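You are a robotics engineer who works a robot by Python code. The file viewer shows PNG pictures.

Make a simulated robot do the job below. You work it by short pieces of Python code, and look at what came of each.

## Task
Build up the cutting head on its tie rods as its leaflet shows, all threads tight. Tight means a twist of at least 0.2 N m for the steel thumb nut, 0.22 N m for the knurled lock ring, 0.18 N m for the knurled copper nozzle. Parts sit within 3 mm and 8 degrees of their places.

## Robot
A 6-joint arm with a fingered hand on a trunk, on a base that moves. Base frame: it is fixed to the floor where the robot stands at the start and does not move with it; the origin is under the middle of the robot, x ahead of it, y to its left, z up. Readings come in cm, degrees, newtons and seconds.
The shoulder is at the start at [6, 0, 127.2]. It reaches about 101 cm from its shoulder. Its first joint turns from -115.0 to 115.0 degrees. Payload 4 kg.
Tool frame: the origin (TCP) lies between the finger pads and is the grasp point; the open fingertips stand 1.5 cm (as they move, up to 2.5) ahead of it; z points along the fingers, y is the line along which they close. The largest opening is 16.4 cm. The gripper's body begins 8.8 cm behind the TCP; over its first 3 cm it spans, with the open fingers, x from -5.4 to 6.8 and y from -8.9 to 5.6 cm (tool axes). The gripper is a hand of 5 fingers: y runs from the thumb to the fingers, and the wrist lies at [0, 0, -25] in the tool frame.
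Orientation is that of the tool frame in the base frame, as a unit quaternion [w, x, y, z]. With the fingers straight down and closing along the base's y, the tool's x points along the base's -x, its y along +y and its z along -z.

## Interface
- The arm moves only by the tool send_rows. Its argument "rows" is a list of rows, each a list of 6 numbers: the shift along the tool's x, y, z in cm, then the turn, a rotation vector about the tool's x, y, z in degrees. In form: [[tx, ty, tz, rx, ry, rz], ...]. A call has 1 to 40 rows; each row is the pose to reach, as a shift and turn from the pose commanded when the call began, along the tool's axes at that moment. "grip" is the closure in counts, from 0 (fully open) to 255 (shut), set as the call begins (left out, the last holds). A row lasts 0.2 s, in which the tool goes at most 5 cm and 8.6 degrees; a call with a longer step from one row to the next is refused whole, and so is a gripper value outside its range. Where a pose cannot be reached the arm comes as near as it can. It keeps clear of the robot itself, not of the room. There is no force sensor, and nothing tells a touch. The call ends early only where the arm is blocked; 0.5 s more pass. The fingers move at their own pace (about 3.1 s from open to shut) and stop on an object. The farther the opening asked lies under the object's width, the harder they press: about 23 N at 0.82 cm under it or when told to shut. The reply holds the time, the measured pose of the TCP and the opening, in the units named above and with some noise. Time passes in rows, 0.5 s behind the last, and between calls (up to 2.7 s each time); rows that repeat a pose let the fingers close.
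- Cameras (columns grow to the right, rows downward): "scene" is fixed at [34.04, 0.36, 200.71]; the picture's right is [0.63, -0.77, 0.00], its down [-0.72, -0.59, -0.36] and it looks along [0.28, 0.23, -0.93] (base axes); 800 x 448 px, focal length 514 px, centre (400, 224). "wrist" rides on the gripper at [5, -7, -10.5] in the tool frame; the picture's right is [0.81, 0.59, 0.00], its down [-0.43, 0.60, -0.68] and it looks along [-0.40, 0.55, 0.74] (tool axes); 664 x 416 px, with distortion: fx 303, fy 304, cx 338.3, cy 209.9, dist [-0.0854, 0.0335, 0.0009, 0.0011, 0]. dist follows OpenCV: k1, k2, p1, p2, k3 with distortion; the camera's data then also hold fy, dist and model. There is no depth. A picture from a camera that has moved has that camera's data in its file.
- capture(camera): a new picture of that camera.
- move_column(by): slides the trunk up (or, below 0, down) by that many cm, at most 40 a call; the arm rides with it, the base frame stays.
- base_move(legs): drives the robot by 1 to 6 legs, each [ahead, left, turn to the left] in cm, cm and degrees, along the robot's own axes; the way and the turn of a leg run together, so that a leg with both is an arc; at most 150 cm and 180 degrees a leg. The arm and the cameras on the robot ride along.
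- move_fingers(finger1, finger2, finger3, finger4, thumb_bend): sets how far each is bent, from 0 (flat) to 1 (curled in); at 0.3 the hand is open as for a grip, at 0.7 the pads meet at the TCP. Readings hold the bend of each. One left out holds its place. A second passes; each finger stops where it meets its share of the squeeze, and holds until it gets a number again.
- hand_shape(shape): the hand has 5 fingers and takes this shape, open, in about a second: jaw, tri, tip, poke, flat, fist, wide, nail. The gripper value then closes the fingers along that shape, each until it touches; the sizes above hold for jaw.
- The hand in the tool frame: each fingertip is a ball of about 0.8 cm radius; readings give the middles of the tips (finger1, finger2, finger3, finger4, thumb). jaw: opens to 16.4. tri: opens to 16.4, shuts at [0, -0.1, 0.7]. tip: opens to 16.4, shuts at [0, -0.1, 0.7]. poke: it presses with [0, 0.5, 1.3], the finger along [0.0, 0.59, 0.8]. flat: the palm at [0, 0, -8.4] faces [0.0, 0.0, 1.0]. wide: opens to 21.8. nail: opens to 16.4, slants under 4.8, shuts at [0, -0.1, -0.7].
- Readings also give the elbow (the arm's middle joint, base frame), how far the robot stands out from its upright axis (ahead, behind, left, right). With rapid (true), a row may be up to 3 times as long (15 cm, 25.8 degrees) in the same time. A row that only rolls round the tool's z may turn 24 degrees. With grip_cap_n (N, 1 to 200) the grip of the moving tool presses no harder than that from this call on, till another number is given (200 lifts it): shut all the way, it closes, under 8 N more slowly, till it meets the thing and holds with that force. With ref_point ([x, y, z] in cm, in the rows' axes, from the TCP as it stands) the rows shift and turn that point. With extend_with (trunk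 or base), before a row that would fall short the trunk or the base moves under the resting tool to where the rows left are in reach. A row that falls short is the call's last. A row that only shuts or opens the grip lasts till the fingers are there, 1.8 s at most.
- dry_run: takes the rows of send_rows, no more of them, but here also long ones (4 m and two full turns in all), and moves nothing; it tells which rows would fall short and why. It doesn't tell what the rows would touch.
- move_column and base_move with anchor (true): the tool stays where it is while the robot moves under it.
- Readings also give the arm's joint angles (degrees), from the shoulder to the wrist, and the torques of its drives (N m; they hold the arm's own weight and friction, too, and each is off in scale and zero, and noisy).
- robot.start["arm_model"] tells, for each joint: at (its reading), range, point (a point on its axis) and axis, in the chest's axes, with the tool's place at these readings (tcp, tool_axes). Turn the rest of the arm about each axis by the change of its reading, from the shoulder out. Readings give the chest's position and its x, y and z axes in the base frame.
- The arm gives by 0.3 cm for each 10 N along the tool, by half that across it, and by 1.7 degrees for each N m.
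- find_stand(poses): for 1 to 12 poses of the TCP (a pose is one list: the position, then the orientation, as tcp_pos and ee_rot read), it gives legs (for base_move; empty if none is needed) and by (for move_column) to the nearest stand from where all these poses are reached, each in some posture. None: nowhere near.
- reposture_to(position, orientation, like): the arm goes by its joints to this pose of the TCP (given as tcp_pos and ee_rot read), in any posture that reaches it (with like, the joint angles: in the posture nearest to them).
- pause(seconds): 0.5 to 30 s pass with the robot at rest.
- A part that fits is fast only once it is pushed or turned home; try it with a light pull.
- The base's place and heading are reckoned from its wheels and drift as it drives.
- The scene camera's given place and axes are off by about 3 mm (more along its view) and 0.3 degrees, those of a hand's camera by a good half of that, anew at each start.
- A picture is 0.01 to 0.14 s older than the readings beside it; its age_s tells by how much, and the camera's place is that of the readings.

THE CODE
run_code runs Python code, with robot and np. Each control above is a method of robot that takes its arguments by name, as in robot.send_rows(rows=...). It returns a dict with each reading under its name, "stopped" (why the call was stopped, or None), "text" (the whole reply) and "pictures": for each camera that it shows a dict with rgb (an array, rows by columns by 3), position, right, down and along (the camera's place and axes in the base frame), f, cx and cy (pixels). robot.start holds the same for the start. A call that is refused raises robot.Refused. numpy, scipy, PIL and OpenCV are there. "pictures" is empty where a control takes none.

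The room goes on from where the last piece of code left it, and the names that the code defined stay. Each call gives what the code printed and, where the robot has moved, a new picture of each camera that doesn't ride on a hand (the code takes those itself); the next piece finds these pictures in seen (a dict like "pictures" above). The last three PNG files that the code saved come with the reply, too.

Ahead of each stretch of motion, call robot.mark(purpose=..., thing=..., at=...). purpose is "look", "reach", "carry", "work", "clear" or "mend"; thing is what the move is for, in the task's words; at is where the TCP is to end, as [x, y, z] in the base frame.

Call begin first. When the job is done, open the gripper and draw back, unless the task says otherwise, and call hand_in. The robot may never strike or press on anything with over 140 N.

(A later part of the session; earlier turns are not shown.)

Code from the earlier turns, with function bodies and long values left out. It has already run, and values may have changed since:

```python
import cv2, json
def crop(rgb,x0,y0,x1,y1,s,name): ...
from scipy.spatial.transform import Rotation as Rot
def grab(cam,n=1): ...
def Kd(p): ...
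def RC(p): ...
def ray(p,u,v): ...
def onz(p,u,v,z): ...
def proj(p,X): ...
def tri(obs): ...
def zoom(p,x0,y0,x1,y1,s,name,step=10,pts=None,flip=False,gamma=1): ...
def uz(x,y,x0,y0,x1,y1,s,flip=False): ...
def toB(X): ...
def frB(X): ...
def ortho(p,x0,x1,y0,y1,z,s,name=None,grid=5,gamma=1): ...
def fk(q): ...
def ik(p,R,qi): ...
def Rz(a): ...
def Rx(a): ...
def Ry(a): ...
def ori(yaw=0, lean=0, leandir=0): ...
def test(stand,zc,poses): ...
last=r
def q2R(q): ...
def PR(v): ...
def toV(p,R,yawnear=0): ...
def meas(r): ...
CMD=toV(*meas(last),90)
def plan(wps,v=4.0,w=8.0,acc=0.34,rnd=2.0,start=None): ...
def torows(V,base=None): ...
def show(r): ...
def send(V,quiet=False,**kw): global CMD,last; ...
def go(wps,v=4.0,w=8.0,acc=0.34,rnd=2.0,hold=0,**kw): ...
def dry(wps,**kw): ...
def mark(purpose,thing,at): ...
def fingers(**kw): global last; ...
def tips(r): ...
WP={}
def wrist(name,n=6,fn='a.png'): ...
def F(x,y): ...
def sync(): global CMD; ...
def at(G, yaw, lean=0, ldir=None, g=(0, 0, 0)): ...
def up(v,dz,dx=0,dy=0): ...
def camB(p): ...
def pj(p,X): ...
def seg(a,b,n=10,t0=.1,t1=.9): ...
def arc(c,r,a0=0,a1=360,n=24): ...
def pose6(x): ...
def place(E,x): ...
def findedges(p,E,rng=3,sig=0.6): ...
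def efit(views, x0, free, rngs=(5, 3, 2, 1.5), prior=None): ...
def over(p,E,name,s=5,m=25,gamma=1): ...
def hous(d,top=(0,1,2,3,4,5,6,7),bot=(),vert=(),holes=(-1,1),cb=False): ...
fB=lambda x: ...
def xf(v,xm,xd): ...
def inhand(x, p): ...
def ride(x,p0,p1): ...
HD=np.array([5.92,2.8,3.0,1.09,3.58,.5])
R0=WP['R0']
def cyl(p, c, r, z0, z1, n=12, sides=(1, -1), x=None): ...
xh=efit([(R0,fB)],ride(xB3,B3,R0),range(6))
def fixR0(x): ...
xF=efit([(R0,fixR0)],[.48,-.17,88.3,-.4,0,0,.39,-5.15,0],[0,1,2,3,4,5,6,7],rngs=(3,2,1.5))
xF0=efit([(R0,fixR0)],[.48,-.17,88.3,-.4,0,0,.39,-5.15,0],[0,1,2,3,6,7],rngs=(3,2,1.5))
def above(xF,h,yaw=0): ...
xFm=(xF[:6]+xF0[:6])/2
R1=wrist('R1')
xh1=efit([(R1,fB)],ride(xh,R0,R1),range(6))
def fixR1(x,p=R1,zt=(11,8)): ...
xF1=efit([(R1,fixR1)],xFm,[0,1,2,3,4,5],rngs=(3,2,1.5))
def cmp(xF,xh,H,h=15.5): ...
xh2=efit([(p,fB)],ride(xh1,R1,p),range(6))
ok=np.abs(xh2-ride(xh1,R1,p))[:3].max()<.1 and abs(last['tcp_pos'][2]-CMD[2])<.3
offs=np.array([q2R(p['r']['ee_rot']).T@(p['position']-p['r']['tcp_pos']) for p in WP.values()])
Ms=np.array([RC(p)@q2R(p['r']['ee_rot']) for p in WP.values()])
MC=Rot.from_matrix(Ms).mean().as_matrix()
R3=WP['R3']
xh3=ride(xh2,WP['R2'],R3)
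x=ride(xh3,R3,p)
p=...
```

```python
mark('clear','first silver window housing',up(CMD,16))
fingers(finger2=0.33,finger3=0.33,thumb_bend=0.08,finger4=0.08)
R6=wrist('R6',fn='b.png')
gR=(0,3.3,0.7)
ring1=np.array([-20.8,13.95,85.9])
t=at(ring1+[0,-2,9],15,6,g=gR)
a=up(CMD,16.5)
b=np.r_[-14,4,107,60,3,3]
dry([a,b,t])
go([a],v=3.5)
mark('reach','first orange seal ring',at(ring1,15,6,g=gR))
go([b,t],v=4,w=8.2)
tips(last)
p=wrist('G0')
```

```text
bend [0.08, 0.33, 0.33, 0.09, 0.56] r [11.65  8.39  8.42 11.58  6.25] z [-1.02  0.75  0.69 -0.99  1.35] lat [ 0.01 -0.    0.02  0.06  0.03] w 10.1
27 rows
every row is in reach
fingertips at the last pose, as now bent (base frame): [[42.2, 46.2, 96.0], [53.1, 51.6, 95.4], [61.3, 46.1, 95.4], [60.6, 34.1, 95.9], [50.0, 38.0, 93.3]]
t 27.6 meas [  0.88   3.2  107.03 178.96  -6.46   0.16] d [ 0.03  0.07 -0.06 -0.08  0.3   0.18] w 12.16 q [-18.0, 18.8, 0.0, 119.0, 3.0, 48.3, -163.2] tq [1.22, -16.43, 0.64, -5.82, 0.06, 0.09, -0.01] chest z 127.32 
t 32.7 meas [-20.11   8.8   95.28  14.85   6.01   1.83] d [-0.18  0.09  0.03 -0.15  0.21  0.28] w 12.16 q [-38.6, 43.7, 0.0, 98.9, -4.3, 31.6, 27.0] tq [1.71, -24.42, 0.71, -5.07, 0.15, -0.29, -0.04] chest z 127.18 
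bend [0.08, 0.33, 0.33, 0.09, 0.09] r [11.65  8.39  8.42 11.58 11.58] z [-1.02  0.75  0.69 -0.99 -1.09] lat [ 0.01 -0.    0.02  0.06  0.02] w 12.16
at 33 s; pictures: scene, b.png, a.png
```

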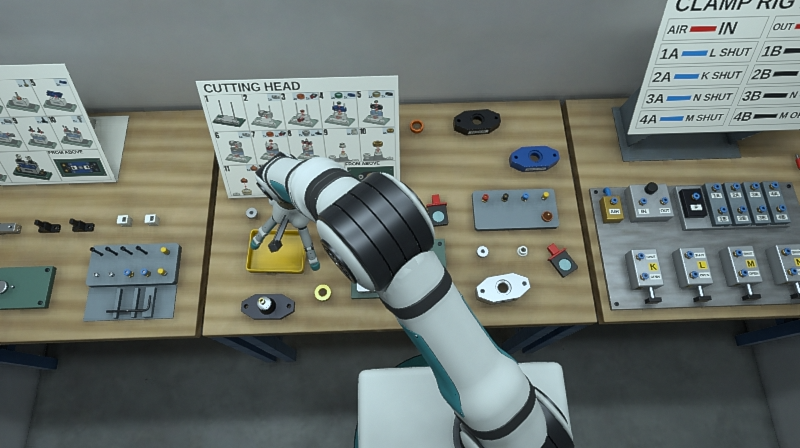

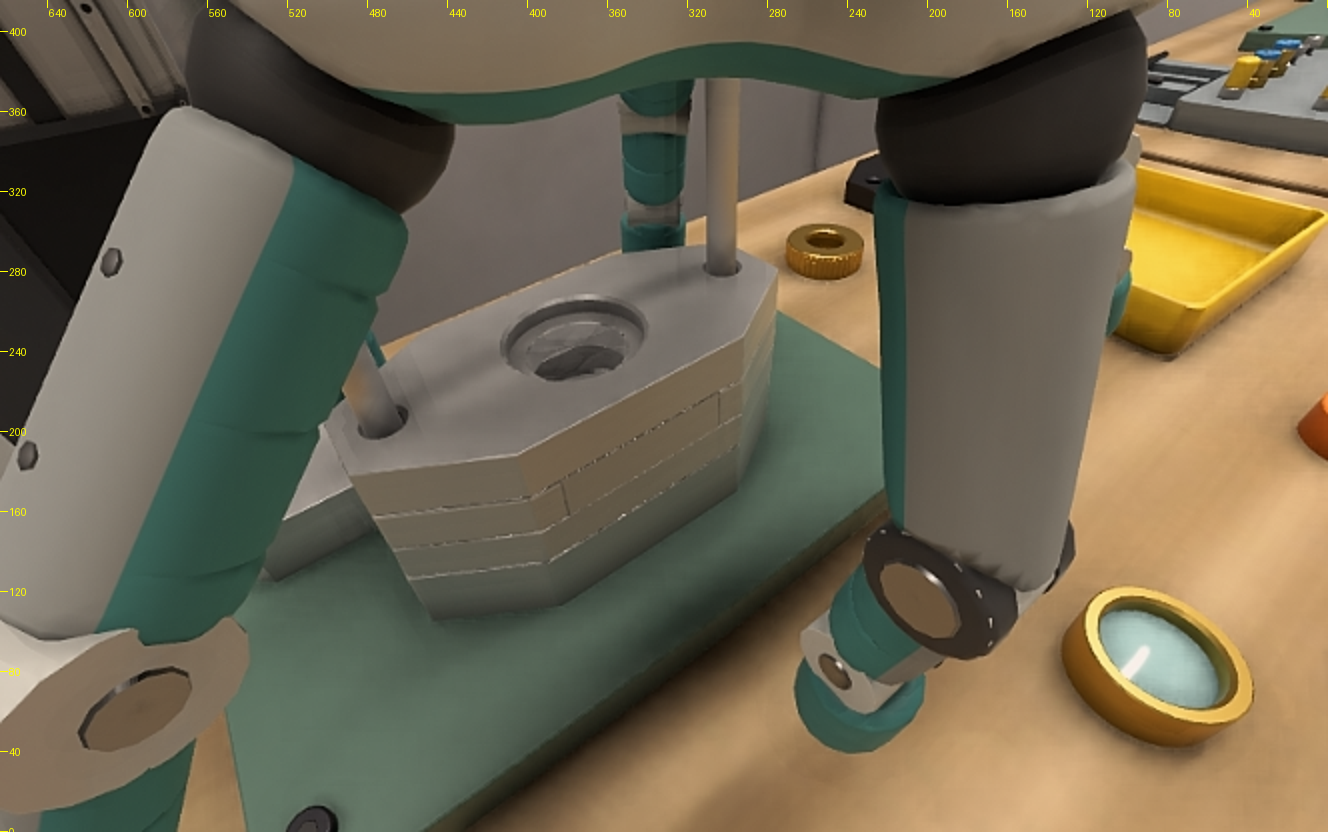

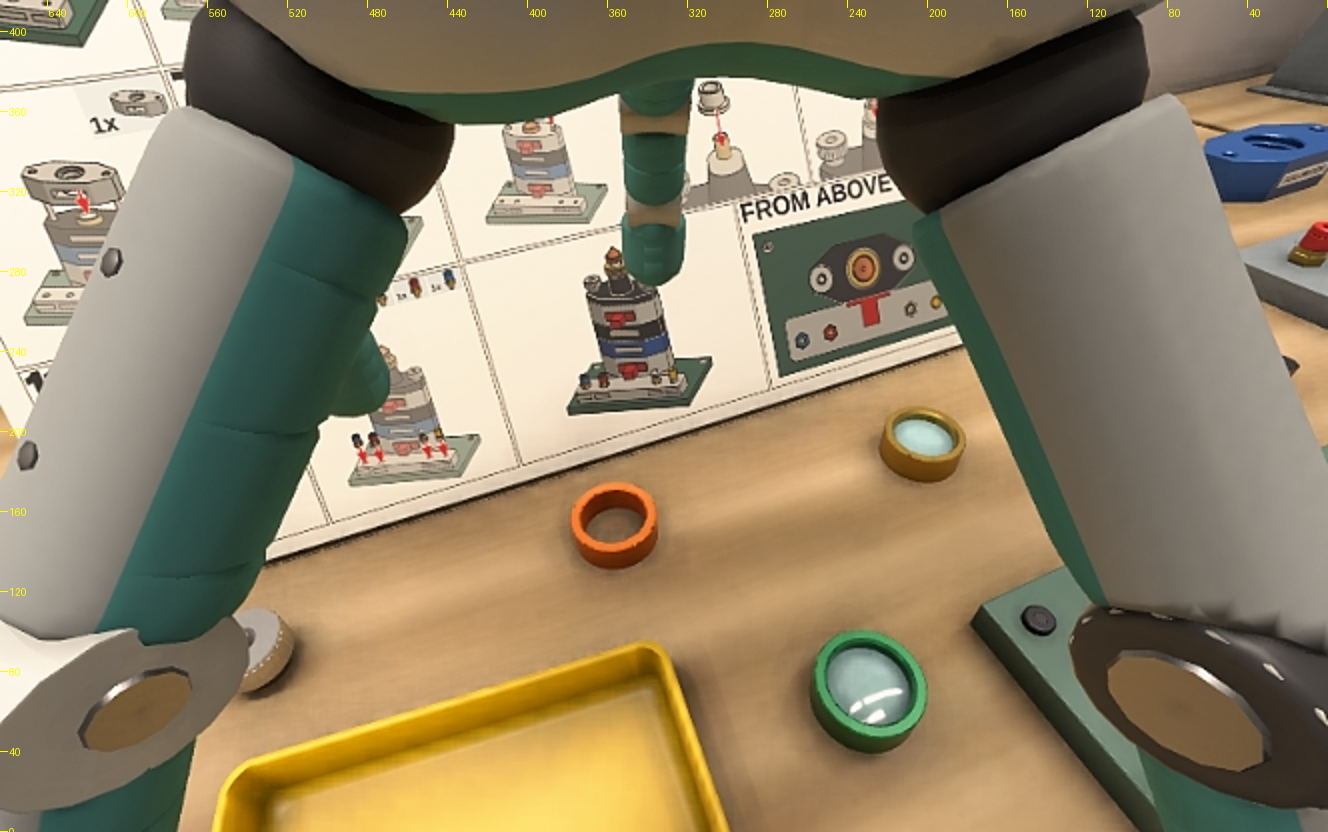

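```python
G0=WP['G0']=dict(grab('wrist',16),cmd=CMD.copy(),r=last)
zoom(G0,185,165,495,385,5,'a.png',step=0,flip=True)
def rayB(p,u,v):
    K,d=Kd(p);x=cv2.undistortPointsIter(np.array([[[u,v]]],float),K,d,None,None,(3,50,1e-9))[0,0]
    C,R=camB(p);r=R.T@np.array([x[0],x[1],1]);return C,r/np.linalg.norm(r)
def onzB(p,uv,z):
    o,r=rayB(p,*uv);return o+r*(z-o[2])/r[2]
def near(p,x):
    t,R=pose6(x);C=(camB(p)[0]-t)@R;return np.degrees(np.arctan2(C[1],C[0]))
def ringE(p,x,ro,ri,h,top=(0,360),inner=(0,360),bot=(-65,65),sides=()):
    a=near(p,x);E=[arc([0,0,0],ro,a+top[0],a+top[1],30)]
    if inner: E.append(arc([0,0,0],ri,a+inner[0],a+inner[1],30))
    if bot: E.append(arc([0,0,-h],ro,a+bot[0],a+bot[1],20))
    E=place(np.concatenate(E),x)
    if sides: E=np.r_[E,cyl(p,(0,0),ro,-h*.8,-h*.2,5,sides,x=x)]
    return E
R0,R1,R3=WP['R0'],WP['R1'],WP['R3']
RX={}
for n,uv,vs in [('ring1',(614,516),[G0,R0,R1]),('green',(869,683),[G0,R0,R1,R3]),('gold',(923,435),[G0,R3,R6])]:
    c=onzB(G0,F(*uv),86.0);print(n,c)
    x=efit([(p,lambda x,p=p:ringE(p,x,*x[6:9])) for p in vs],[*c,0,0,0,1.6,1.25,1.15],[0,1,2,6,7,8],rngs=(3,2,2,1.5));RX[n]=x
over(G0,np.concatenate([ringE(G0,x,*x[6:9]) for x in RX.values()]),'b.png')
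xs=efit([(R6,lambda x:place(hous(HD,top=(0,1,2,3,(4,.1,.3),5,(7,.4,.9)),holes=(),vert=(1,)),x))],[.48,-.25,91.75,179.4,0,0],range(6))
zoom(R6,330,210,430,280,12,'c.png',step=10,flip=True,pts=pj(R6,place(np.r_[arc([0,0,0],1.8),arc([0,0,-.15],1.65),arc([0,0,-.6],1.65),arc([0,0,-.6],1.25)],xs)[:,:3]))
```

```text
ring1 [-20.15359766  14.25857255  86.        ]
fit [-20.19  14.17  86.15   0.     0.     0.     1.65   1.31   1.25] med 0.18 in 0.77 sd [0.   0.01 0.01 0.01 0.   0.02]
green [-14.93315312   4.815532    86.        ]
fit [-15.05   4.76  86.04   0.     0.     0.     1.47   1.23   1.1 ] med 0.4 in 0.66 sd [0.   0.   0.01 0.01 0.   0.02]
gold [-6.43407193 12.88575743 86.        ]
fit [-6.59 12.85 85.91  0.    0.    0.    1.63  1.26  1.  ] med 0.3 in 0.73 sd [0.01 0.   0.01 0.   0.01 0.01]
fit [  0.45  -0.03  91.95 179.65  -0.78  -0.25] med 0.15 in 1.0 sd [0.   0.01 0.01 0.19 0.1  0.12]
at 33 s; pictures: a.png, b.png, c.png
```

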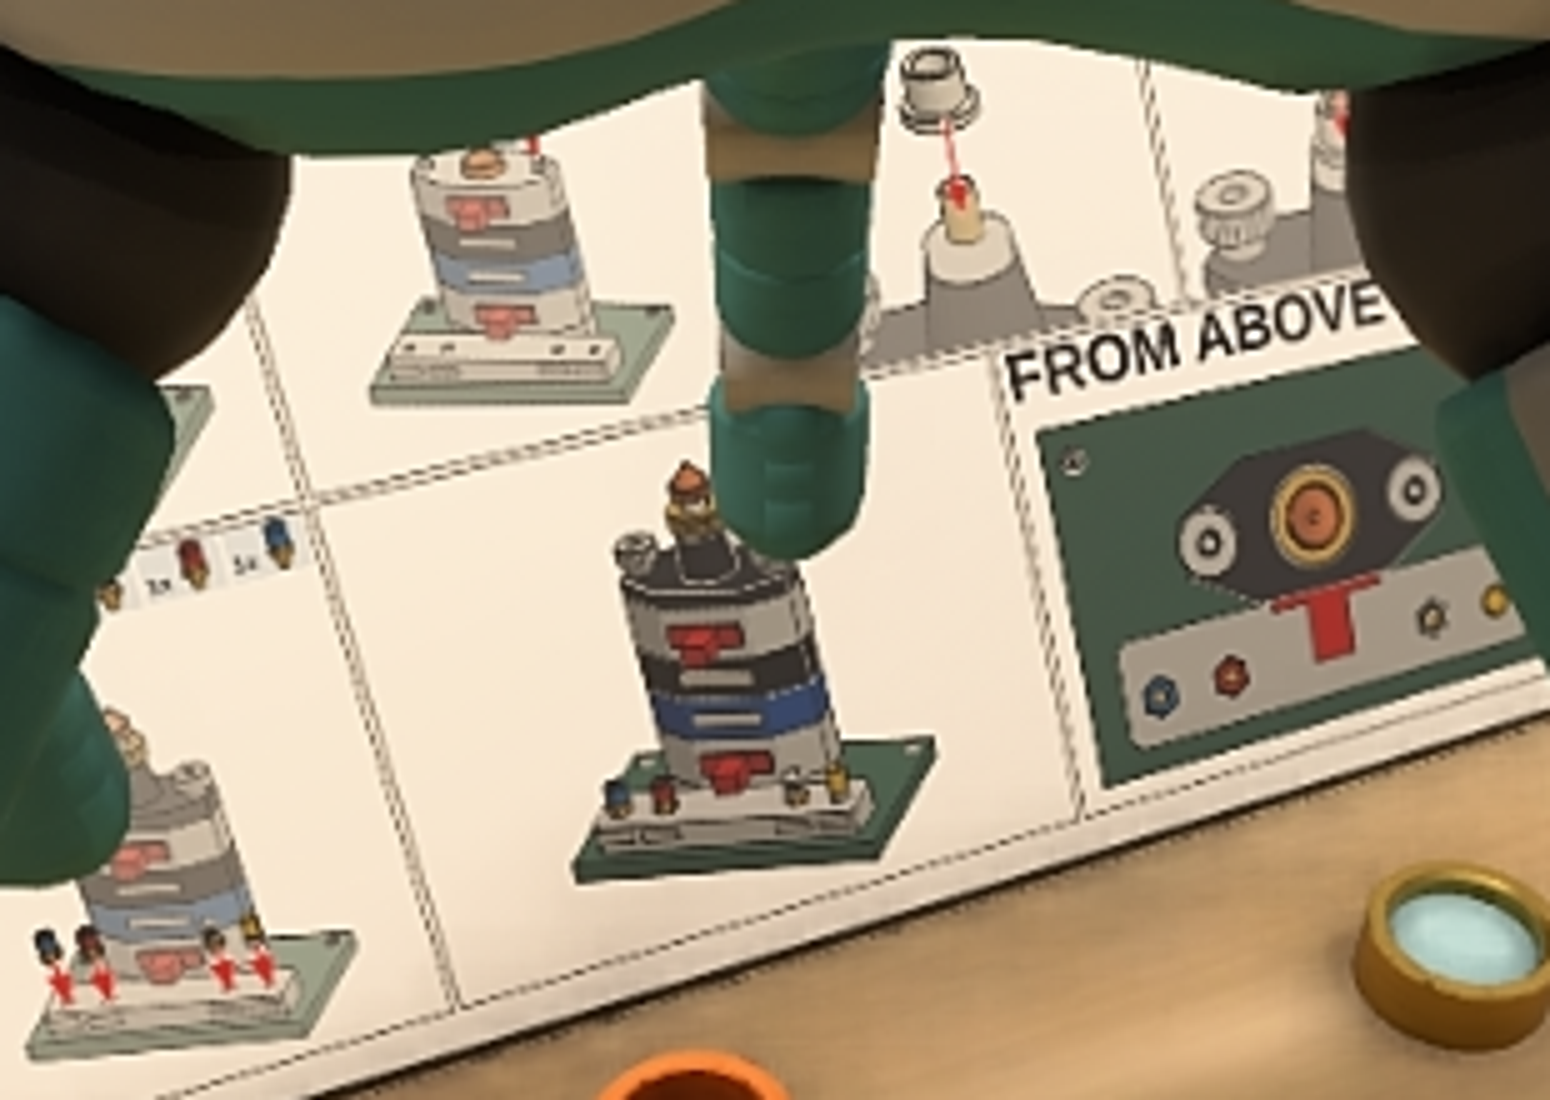

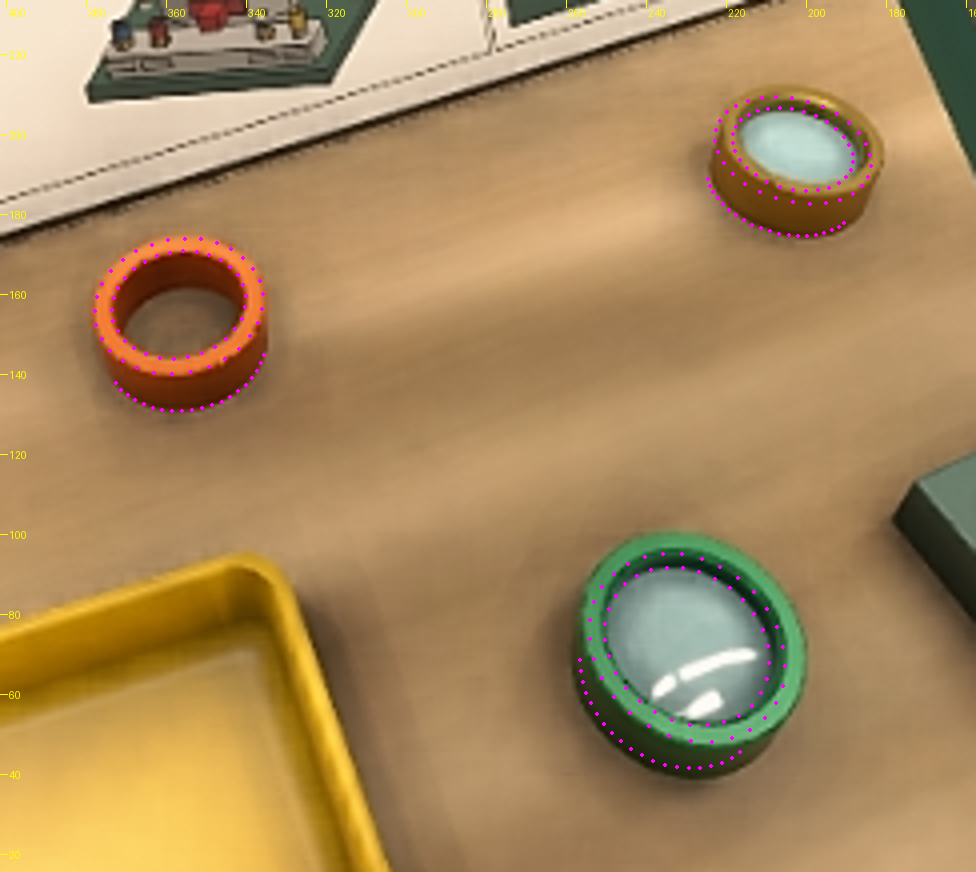

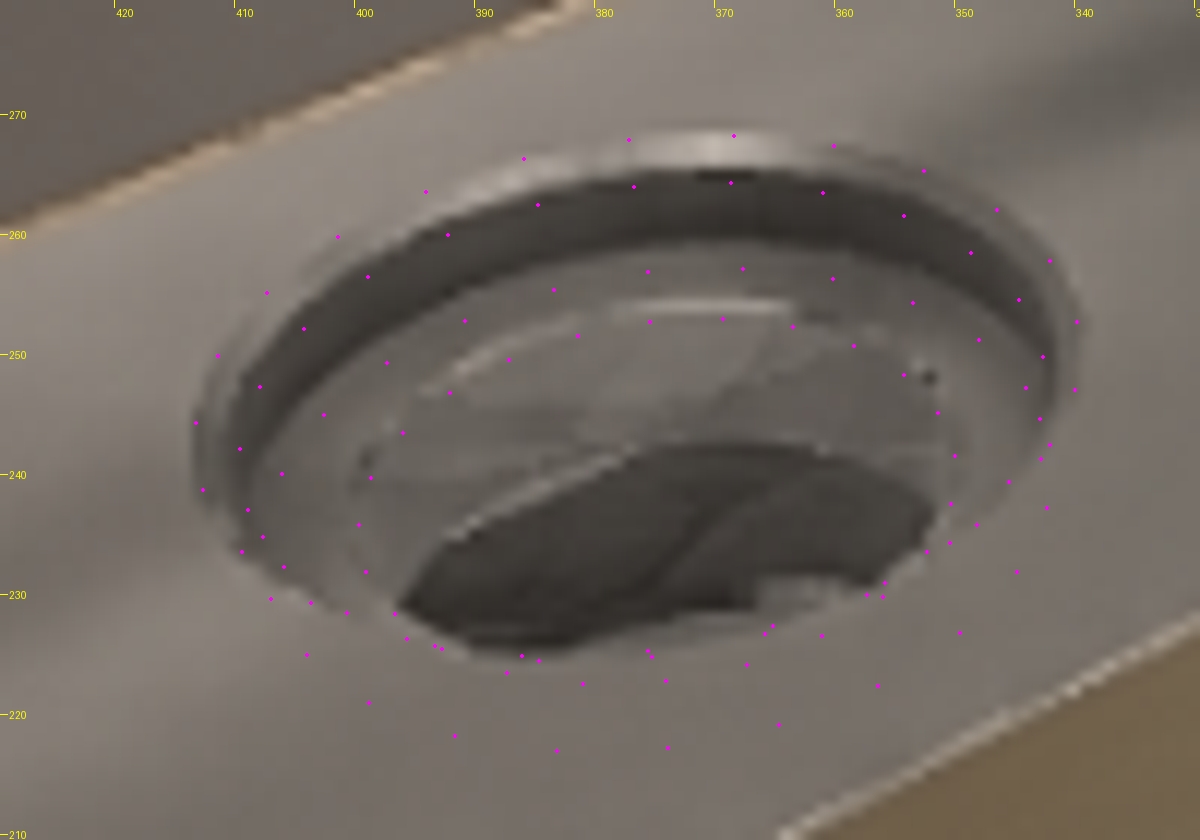

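```python
for k in ['R4','R5','R6']: print(k,camB(WP[k])[0].round(2),WP[k]['age_s'])
fingers(finger2=0.46,finger3=0.46)
gR=(0,3.25,0.7)
t=at([-20.17,14.2,86.1],15,6,g=gR)
t=t-np.array([-.1,.08,.08,-.1,.25,.2])
go([up(t,3),t],v=3,grip_cap_n=7)
tips(last)
G1=wrist('G1')
def toolB(p):
    C,R=camB(p);Rt=R.T@MC;return C-Rt@COFF,Rt
COFF=np.array([5.12,-6.87,-10.47])
def intool(p,X):
    t,R=toolB(p);return (np.array(X)-t)@R
x=efit([(G1,lambda x:ringE(G1,x,1.65,1.31,1.25))],RX['ring1'][:6],[0,1,2])
print(intool(G1,x[:3]))
over(G1,ringE(G1,x,1.65,1.31,1.25),'b.png',s=8,m=45)
```

```text
R4 [  5.96  11.16 103.15] 0.053
R5 [  5.91  11.04 100.4 ] 0.036
R6 [  5.86  11.19 100.28] 0.052
bend [0.08, 0.44, 0.44, 0.09, 0.09] r [11.65  6.07  6.16 11.58 11.58] z [-1.02  0.84  0.83 -0.99 -1.09] lat [ 0.01 -0.07  0.08  0.06  0.02] w 12.16
t 35.5 meas [-19.34  11.09  86.51  15.07   5.72   1.66] d [-0.12  0.16  0.13 -0.03  0.17  0.31] w 12.16 q [-36.6, 56.1, 0.0, 91.7, -4.6, 26.5, 25.4] tq [1.32, -26.32, 0.73, -4.43, 0.03, -0.27, -0.05] chest z 127.18 
bend [0.08, 0.46, 0.46, 0.09, 0.09] r [11.65  5.65  5.76 11.58 11.58] z [-1.02  0.66  0.6  -0.99 -1.09] lat [ 0.01  0.07 -0.05  0.06  0.02] w 12.16
fit [-20.25  14.21  86.2    0.     0.     0.  ] med 0.3 in 0.96 sd [0.01 0.03 0.03]
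[-0.11809281  3.45788774  0.7129517 ]
at 36 s; pictures: scene, a.png, b.png
```

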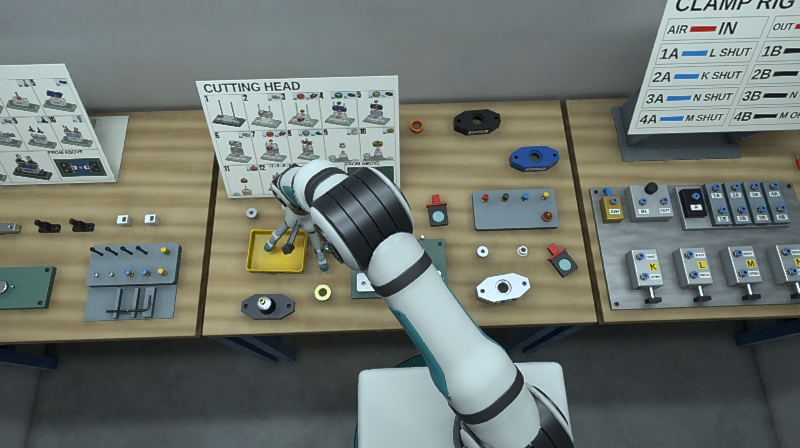

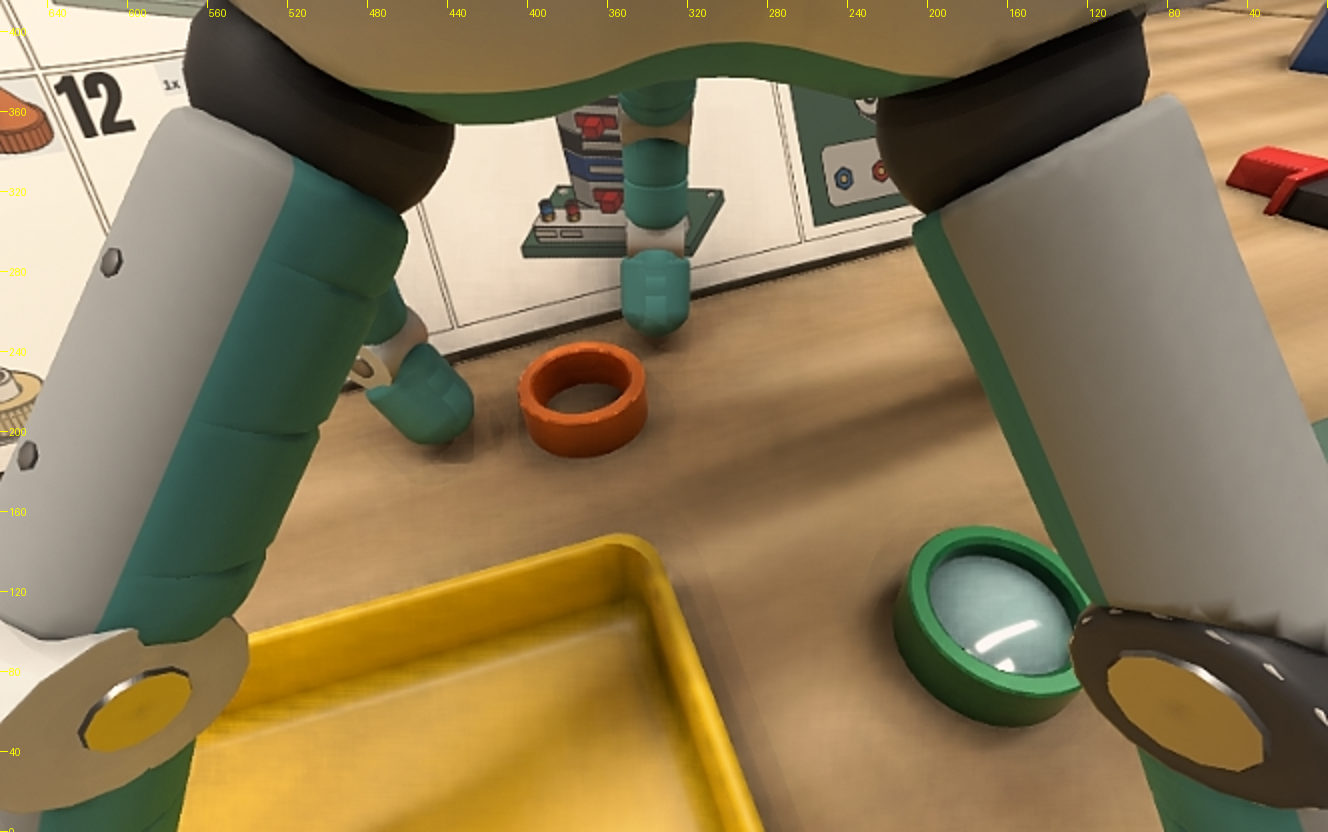

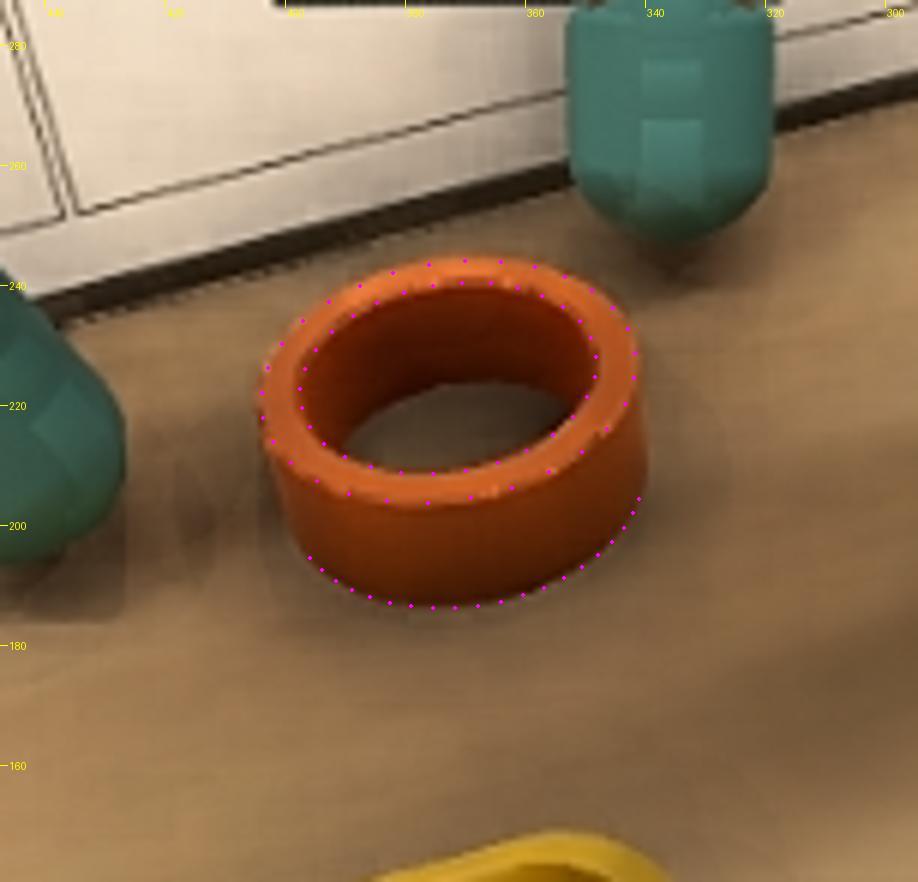

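```python
fingers(finger2=0.62,finger3=0.62)
G2=wrist('G2')
fr=lambda p:(lambda x:np.r_[ringE(p,x,1.66,1.29,1.22,top=(-55,55),inner=(0,360),bot=(-50,60)),ringE(p,x,1.66,1.29,1.22,top=(175,225),inner=None,bot=None)])
xr=efit([(G2,fr(G2))],x,range(6)[:3]);xr=efit([(G2,fr(G2))],xr,[0,1,2,4,5],rngs=(2,1.5))
print(intool(G2,xr[:3]))
over(G2,fr(G2)(xr),'b.png',s=8,m=45)
```

```text
bend [0.08, 0.49, 0.48, 0.09, 0.09] r [11.65  5.1   5.14 11.58 11.58] z [-1.02  0.94  0.9  -0.99 -1.09] lat [ 0.01 -0.01  0.09  0.06  0.02] w 12.16
fit [-20.27  14.1   86.31   0.     0.     0.  ] med 0.25 in 1.0 sd [0.01 0.02 0.02]
fit [-20.25  14.2   86.21   0.     0.96   0.32] med 0.12 in 1.0 sd [0.01 0.03 0.02 0.17 0.29]
[-0.10894069  3.45329141  0.72416118]
at 37 s; pictures: scene, a.png, b.png
```

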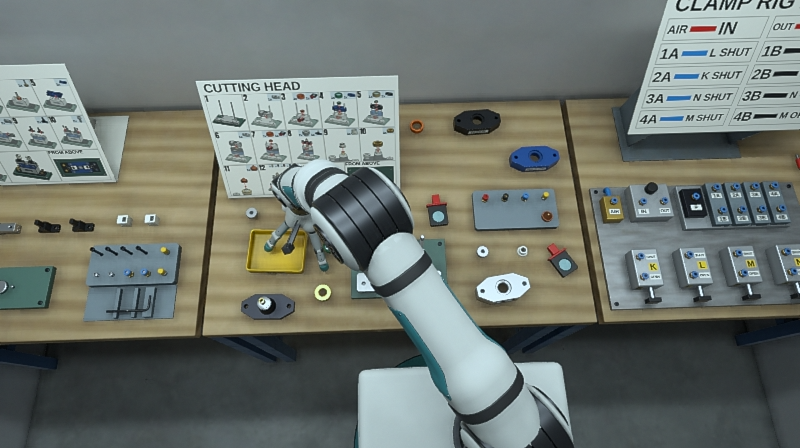

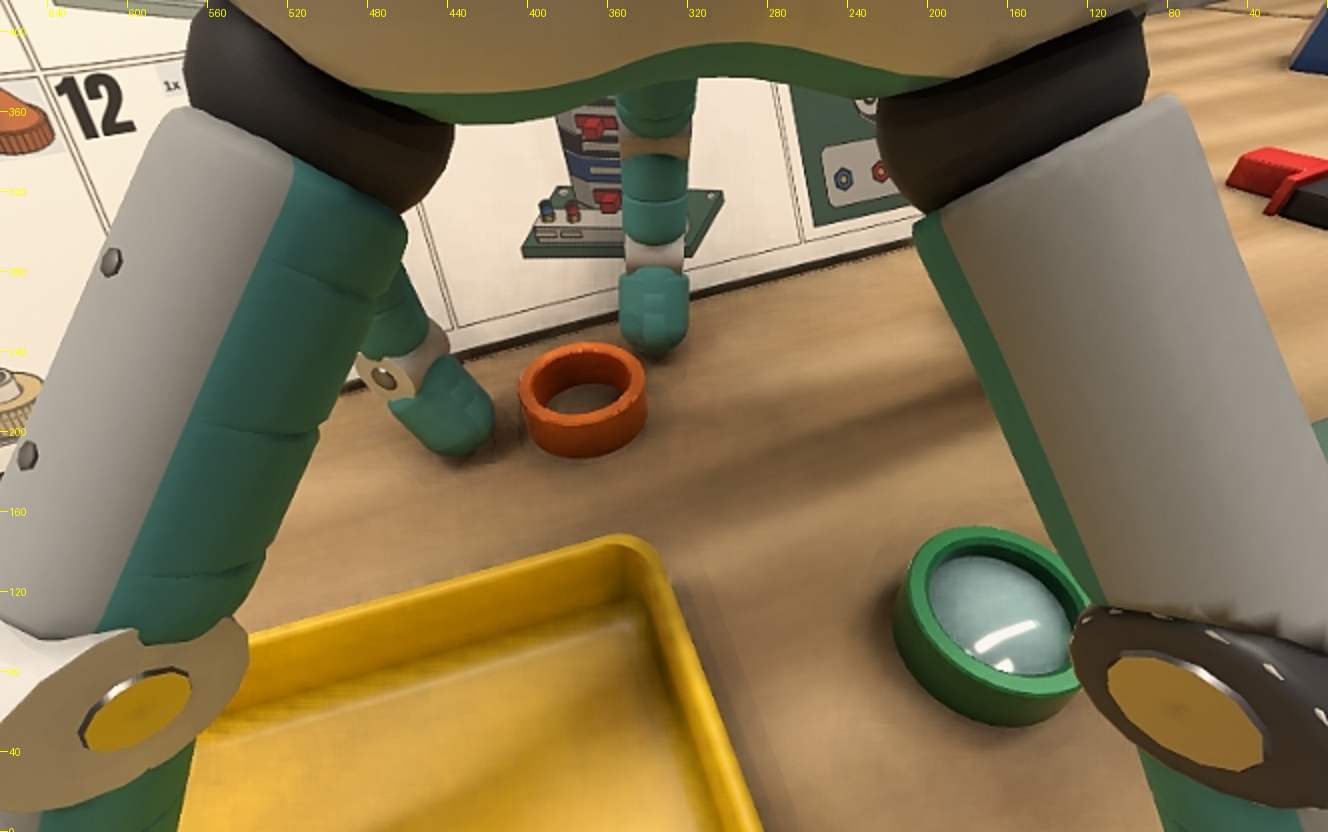

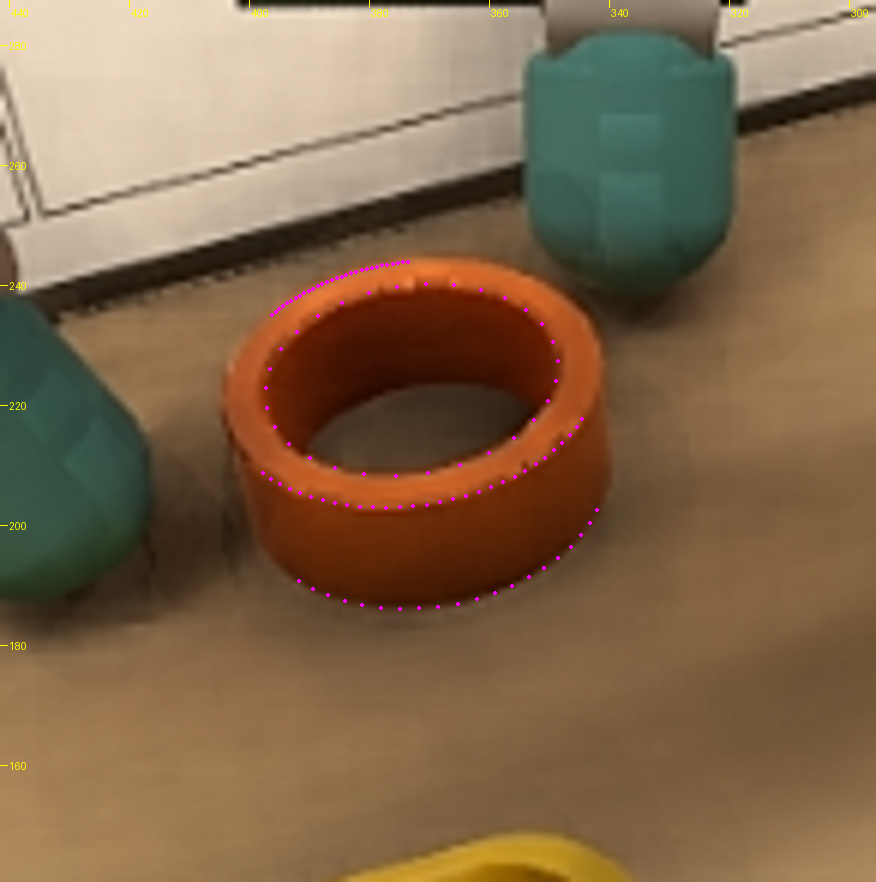

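```python
last=robot.pause(seconds=1.0);tips(last);show(last)
G2=wrist('G2')
xr=efit([(G2,fr(G2))],xr,range(6)[:3]);xr=efit([(G2,fr(G2))],xr,[0,1,2,4,5],rngs=(2,1.5))
print(intool(G2,xr[:3]))
over(G2,fr(G2)(xr),'b.png',s=8,m=45)
```

```text
bend [0.08, 0.53, 0.52, 0.09, 0.09] r [11.65  4.09  4.46 11.58 11.58] z [-1.02  0.96  0.87 -0.99 -1.09] lat [0.01 0.   0.01 0.06 0.02] w 12.16
t 37.8 meas [-19.34  11.08  86.53  15.07   5.72   1.66] d [-0.12  0.15  0.15 -0.03  0.17  0.31] w 12.16 q [-36.6, 56.0, 0.0, 91.7, -4.6, 26.5, 25.4] tq [1.24, -25.79, 0.82, -4.71, 0.06, -0.16, -0.03] chest z 127.18 
fit [-20.15  14.2   86.2    0.     0.96   0.32] med 0.08 in 0.99 sd [0.   0.02 0.01]
fit [-20.15  14.21  86.19   0.     1.11   0.63] med 0.08 in 0.99 sd [0.01 0.02 0.02 0.17 0.27]
[-0.21170178  3.43550313  0.74851109]
at 38 s; pictures: scene, a.png, b.png
```

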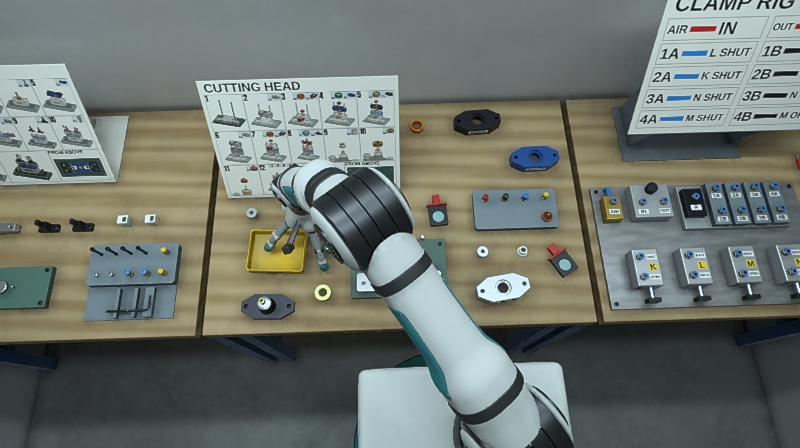

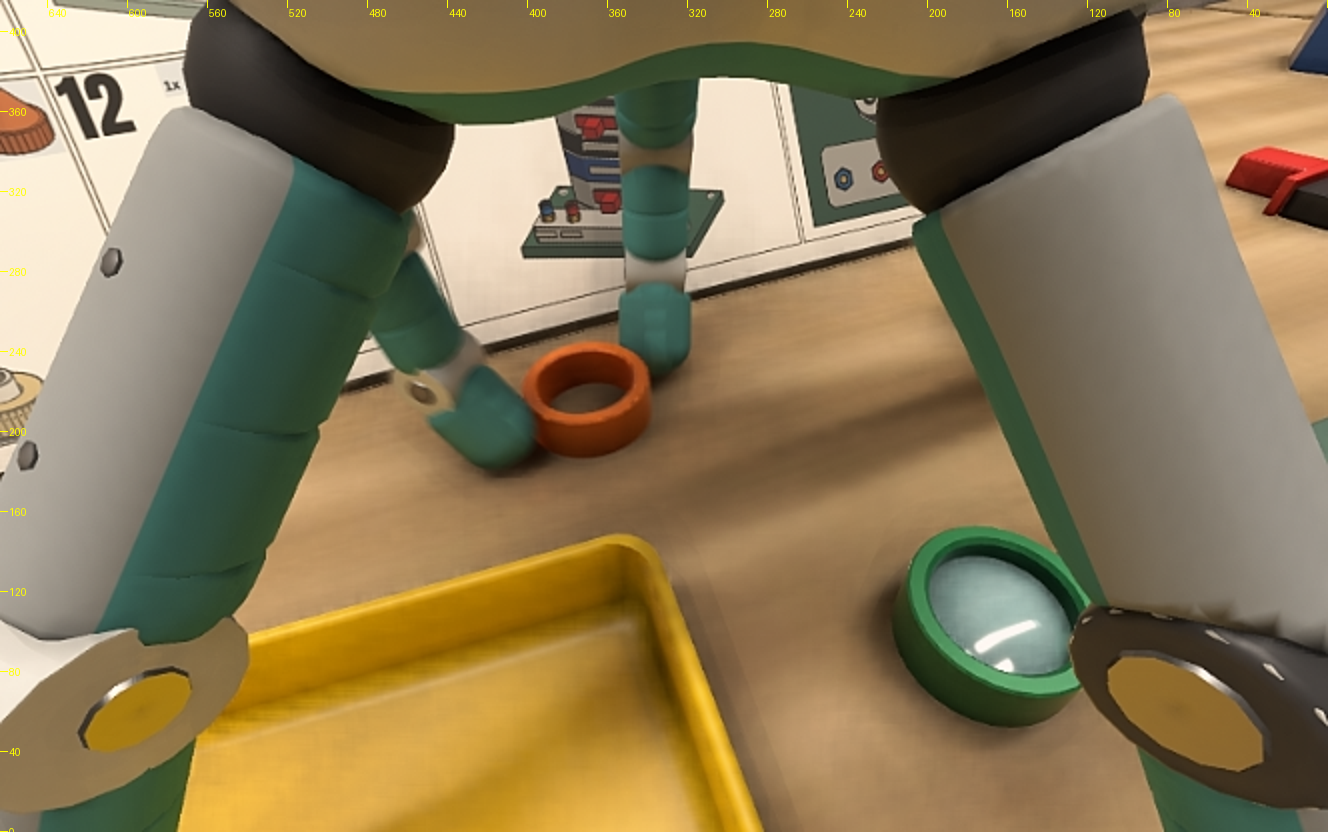

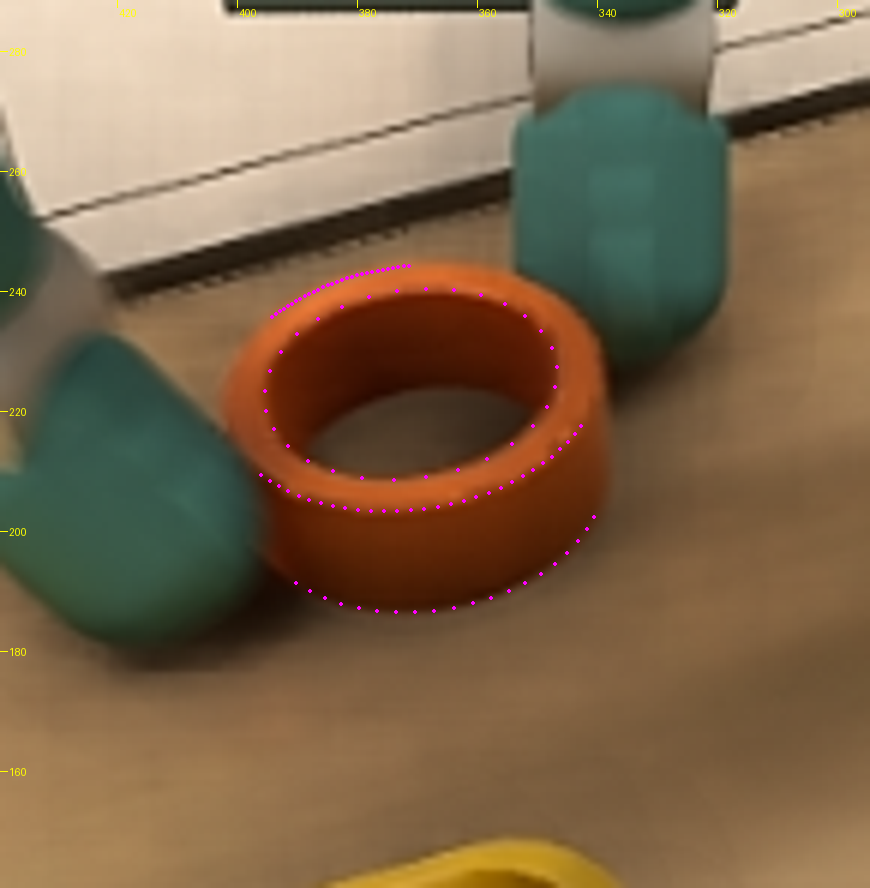

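```python
last=robot.pause(seconds=1.0);tips(last);show(last)
G2=wrist('G2')
xr=efit([(G2,fr(G2))],xr,range(6)[:3]);xr=efit([(G2,fr(G2))],xr,[0,1,2,4,5],rngs=(2,1.5))
print(intool(G2,xr[:3]))
over(G2,fr(G2)(xr),'b.png',s=8,m=45)
```

```text
bend [0.08, 0.56, 0.54, 0.09, 0.09] r [11.65  3.66  4.07 11.58 11.58] z [-1.02  0.88  0.82 -0.99 -1.09] lat [ 0.01  0.16 -0.12  0.06  0.02] w 12.16
t 39.1 meas [-19.34  11.08  86.54  15.07   5.72   1.66] d [-0.12  0.15  0.16 -0.03  0.17  0.31] w 12.16 q [-36.6, 56.0, 0.0, 91.7, -4.6, 26.5, 25.4] tq [1.25, -25.81, 0.86, -4.62, 0.0, -0.18, 0.01] chest z 127.18 
fit [-20.    13.94  86.18   0.     1.11   0.63] med 0.11 in 1.0 sd [0.   0.02 0.01]
fit [-20.01  13.91  86.21   0.     0.72   0.52] med 0.13 in 1.0 sd [0.01 0.02 0.02 0.18 0.28]
[-0.26910326  3.11472708  0.70435156]
at 39 s; pictures: scene, a.png, b.png
```

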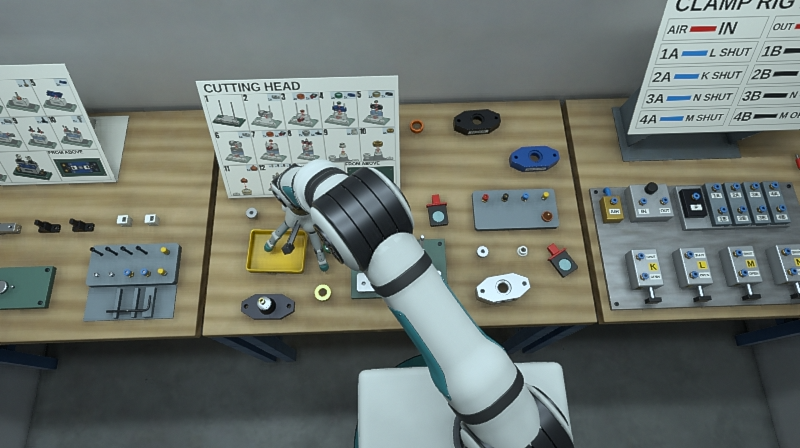

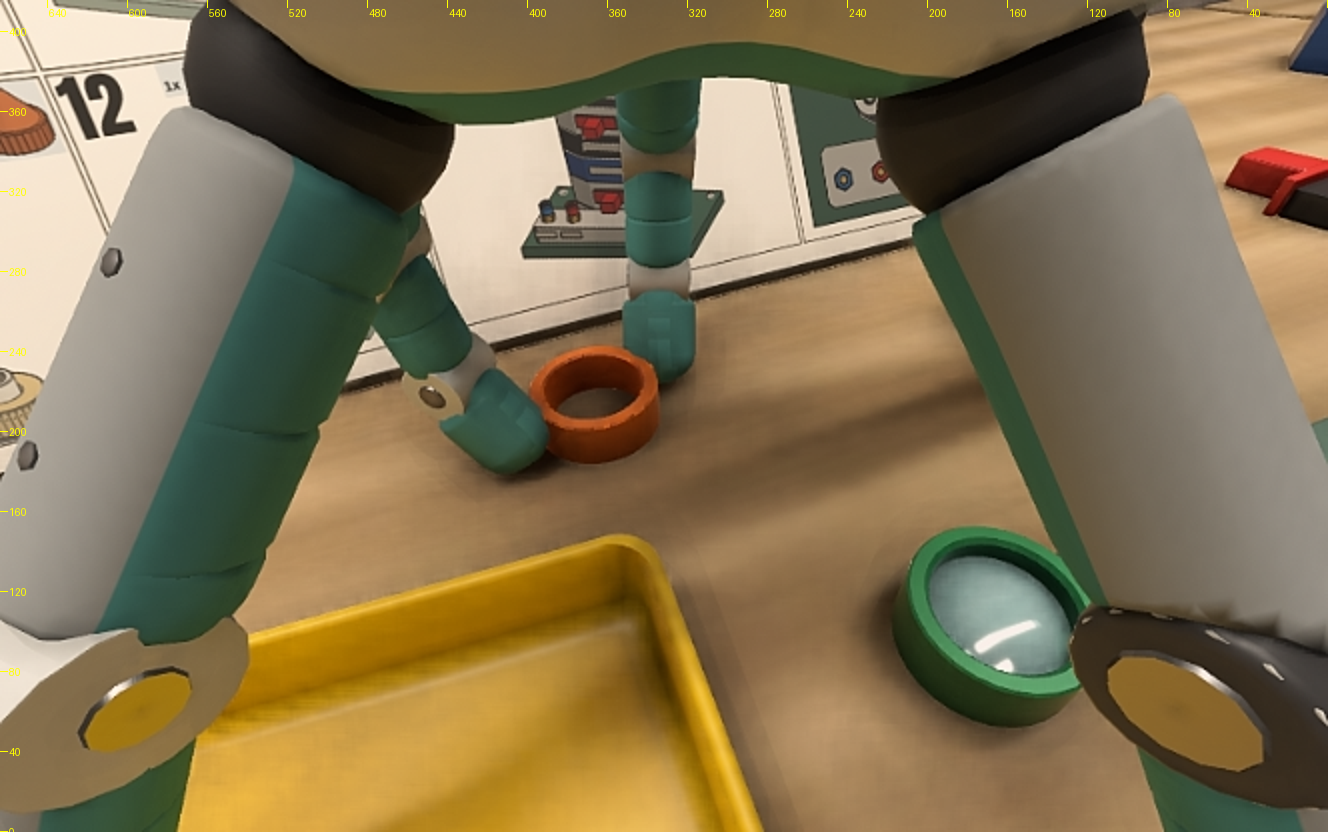

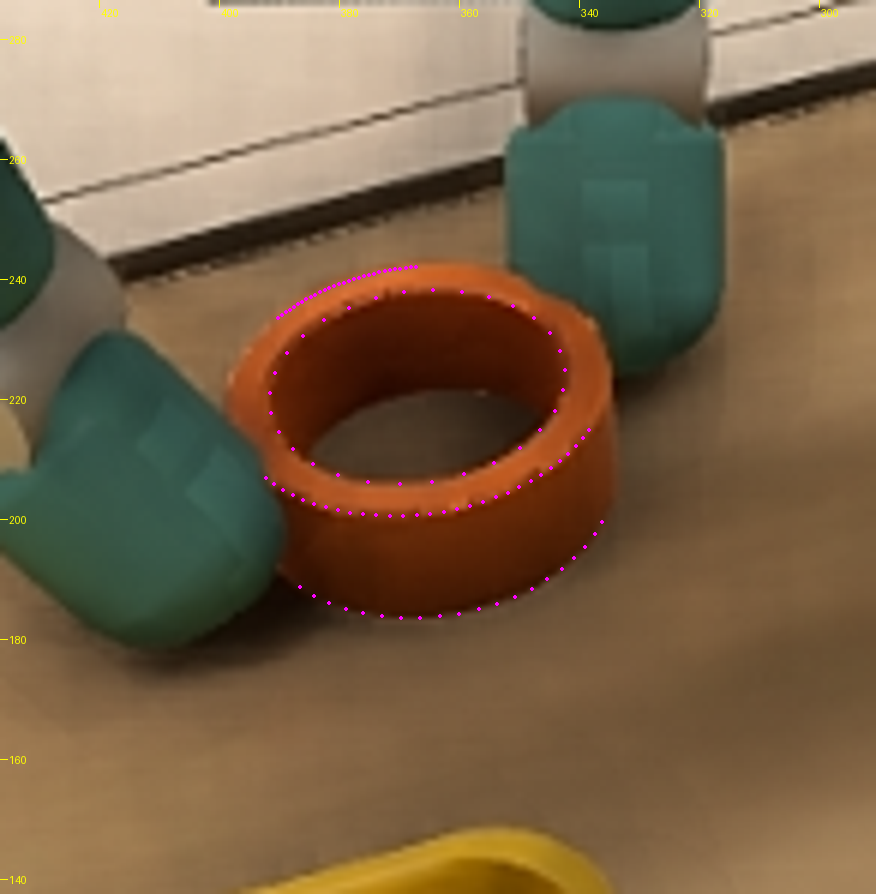

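```python
xS=np.array([.48,-.22,91.76,-.65,0,0])
xr[3]=CMD[3]
tgt=xf(CMD,xr,[.48,-.22,91.76+1.25+2.6,-.65,2.8+xr[4],xr[5]])
print(tgt)
mark('carry','first orange seal ring',up(tgt,-3))
hi=up(tgt,11)
go([up(CMD,5,0,-1),np.r_[-14,3,105,8,7,1],up(hi,.5),hi,tgt],v=3.5)
tips(last)
G3=wrist('G3')
```

```text
[ 0.43422181 -3.30685196 95.63075681 -0.67112603  8.39034386  0.0110217 ]
t 42.7 meas [ 0.46 -3.33 95.43 -0.83  8.48  0.12] d [ 0.03 -0.02 -0.2  -0.16  0.09  0.11] w 12.16 q [-25.9, 23.8, 0.0, 139.6, -21.7, 9.4, 47.8] tq [1.4, -15.59, 0.76, -2.62, 0.02, -0.28, -0.06] chest z 127.22 
bend [0.08, 0.56, 0.54, 0.09, 0.09] r [11.65  3.6   4.07 11.58 11.58] z [-1.02  0.94  0.82 -0.99 -1.09] lat [ 0.01 -0.05 -0.12  0.06  0.02] w 12.16
at 43 s; pictures: scene, a.png
```

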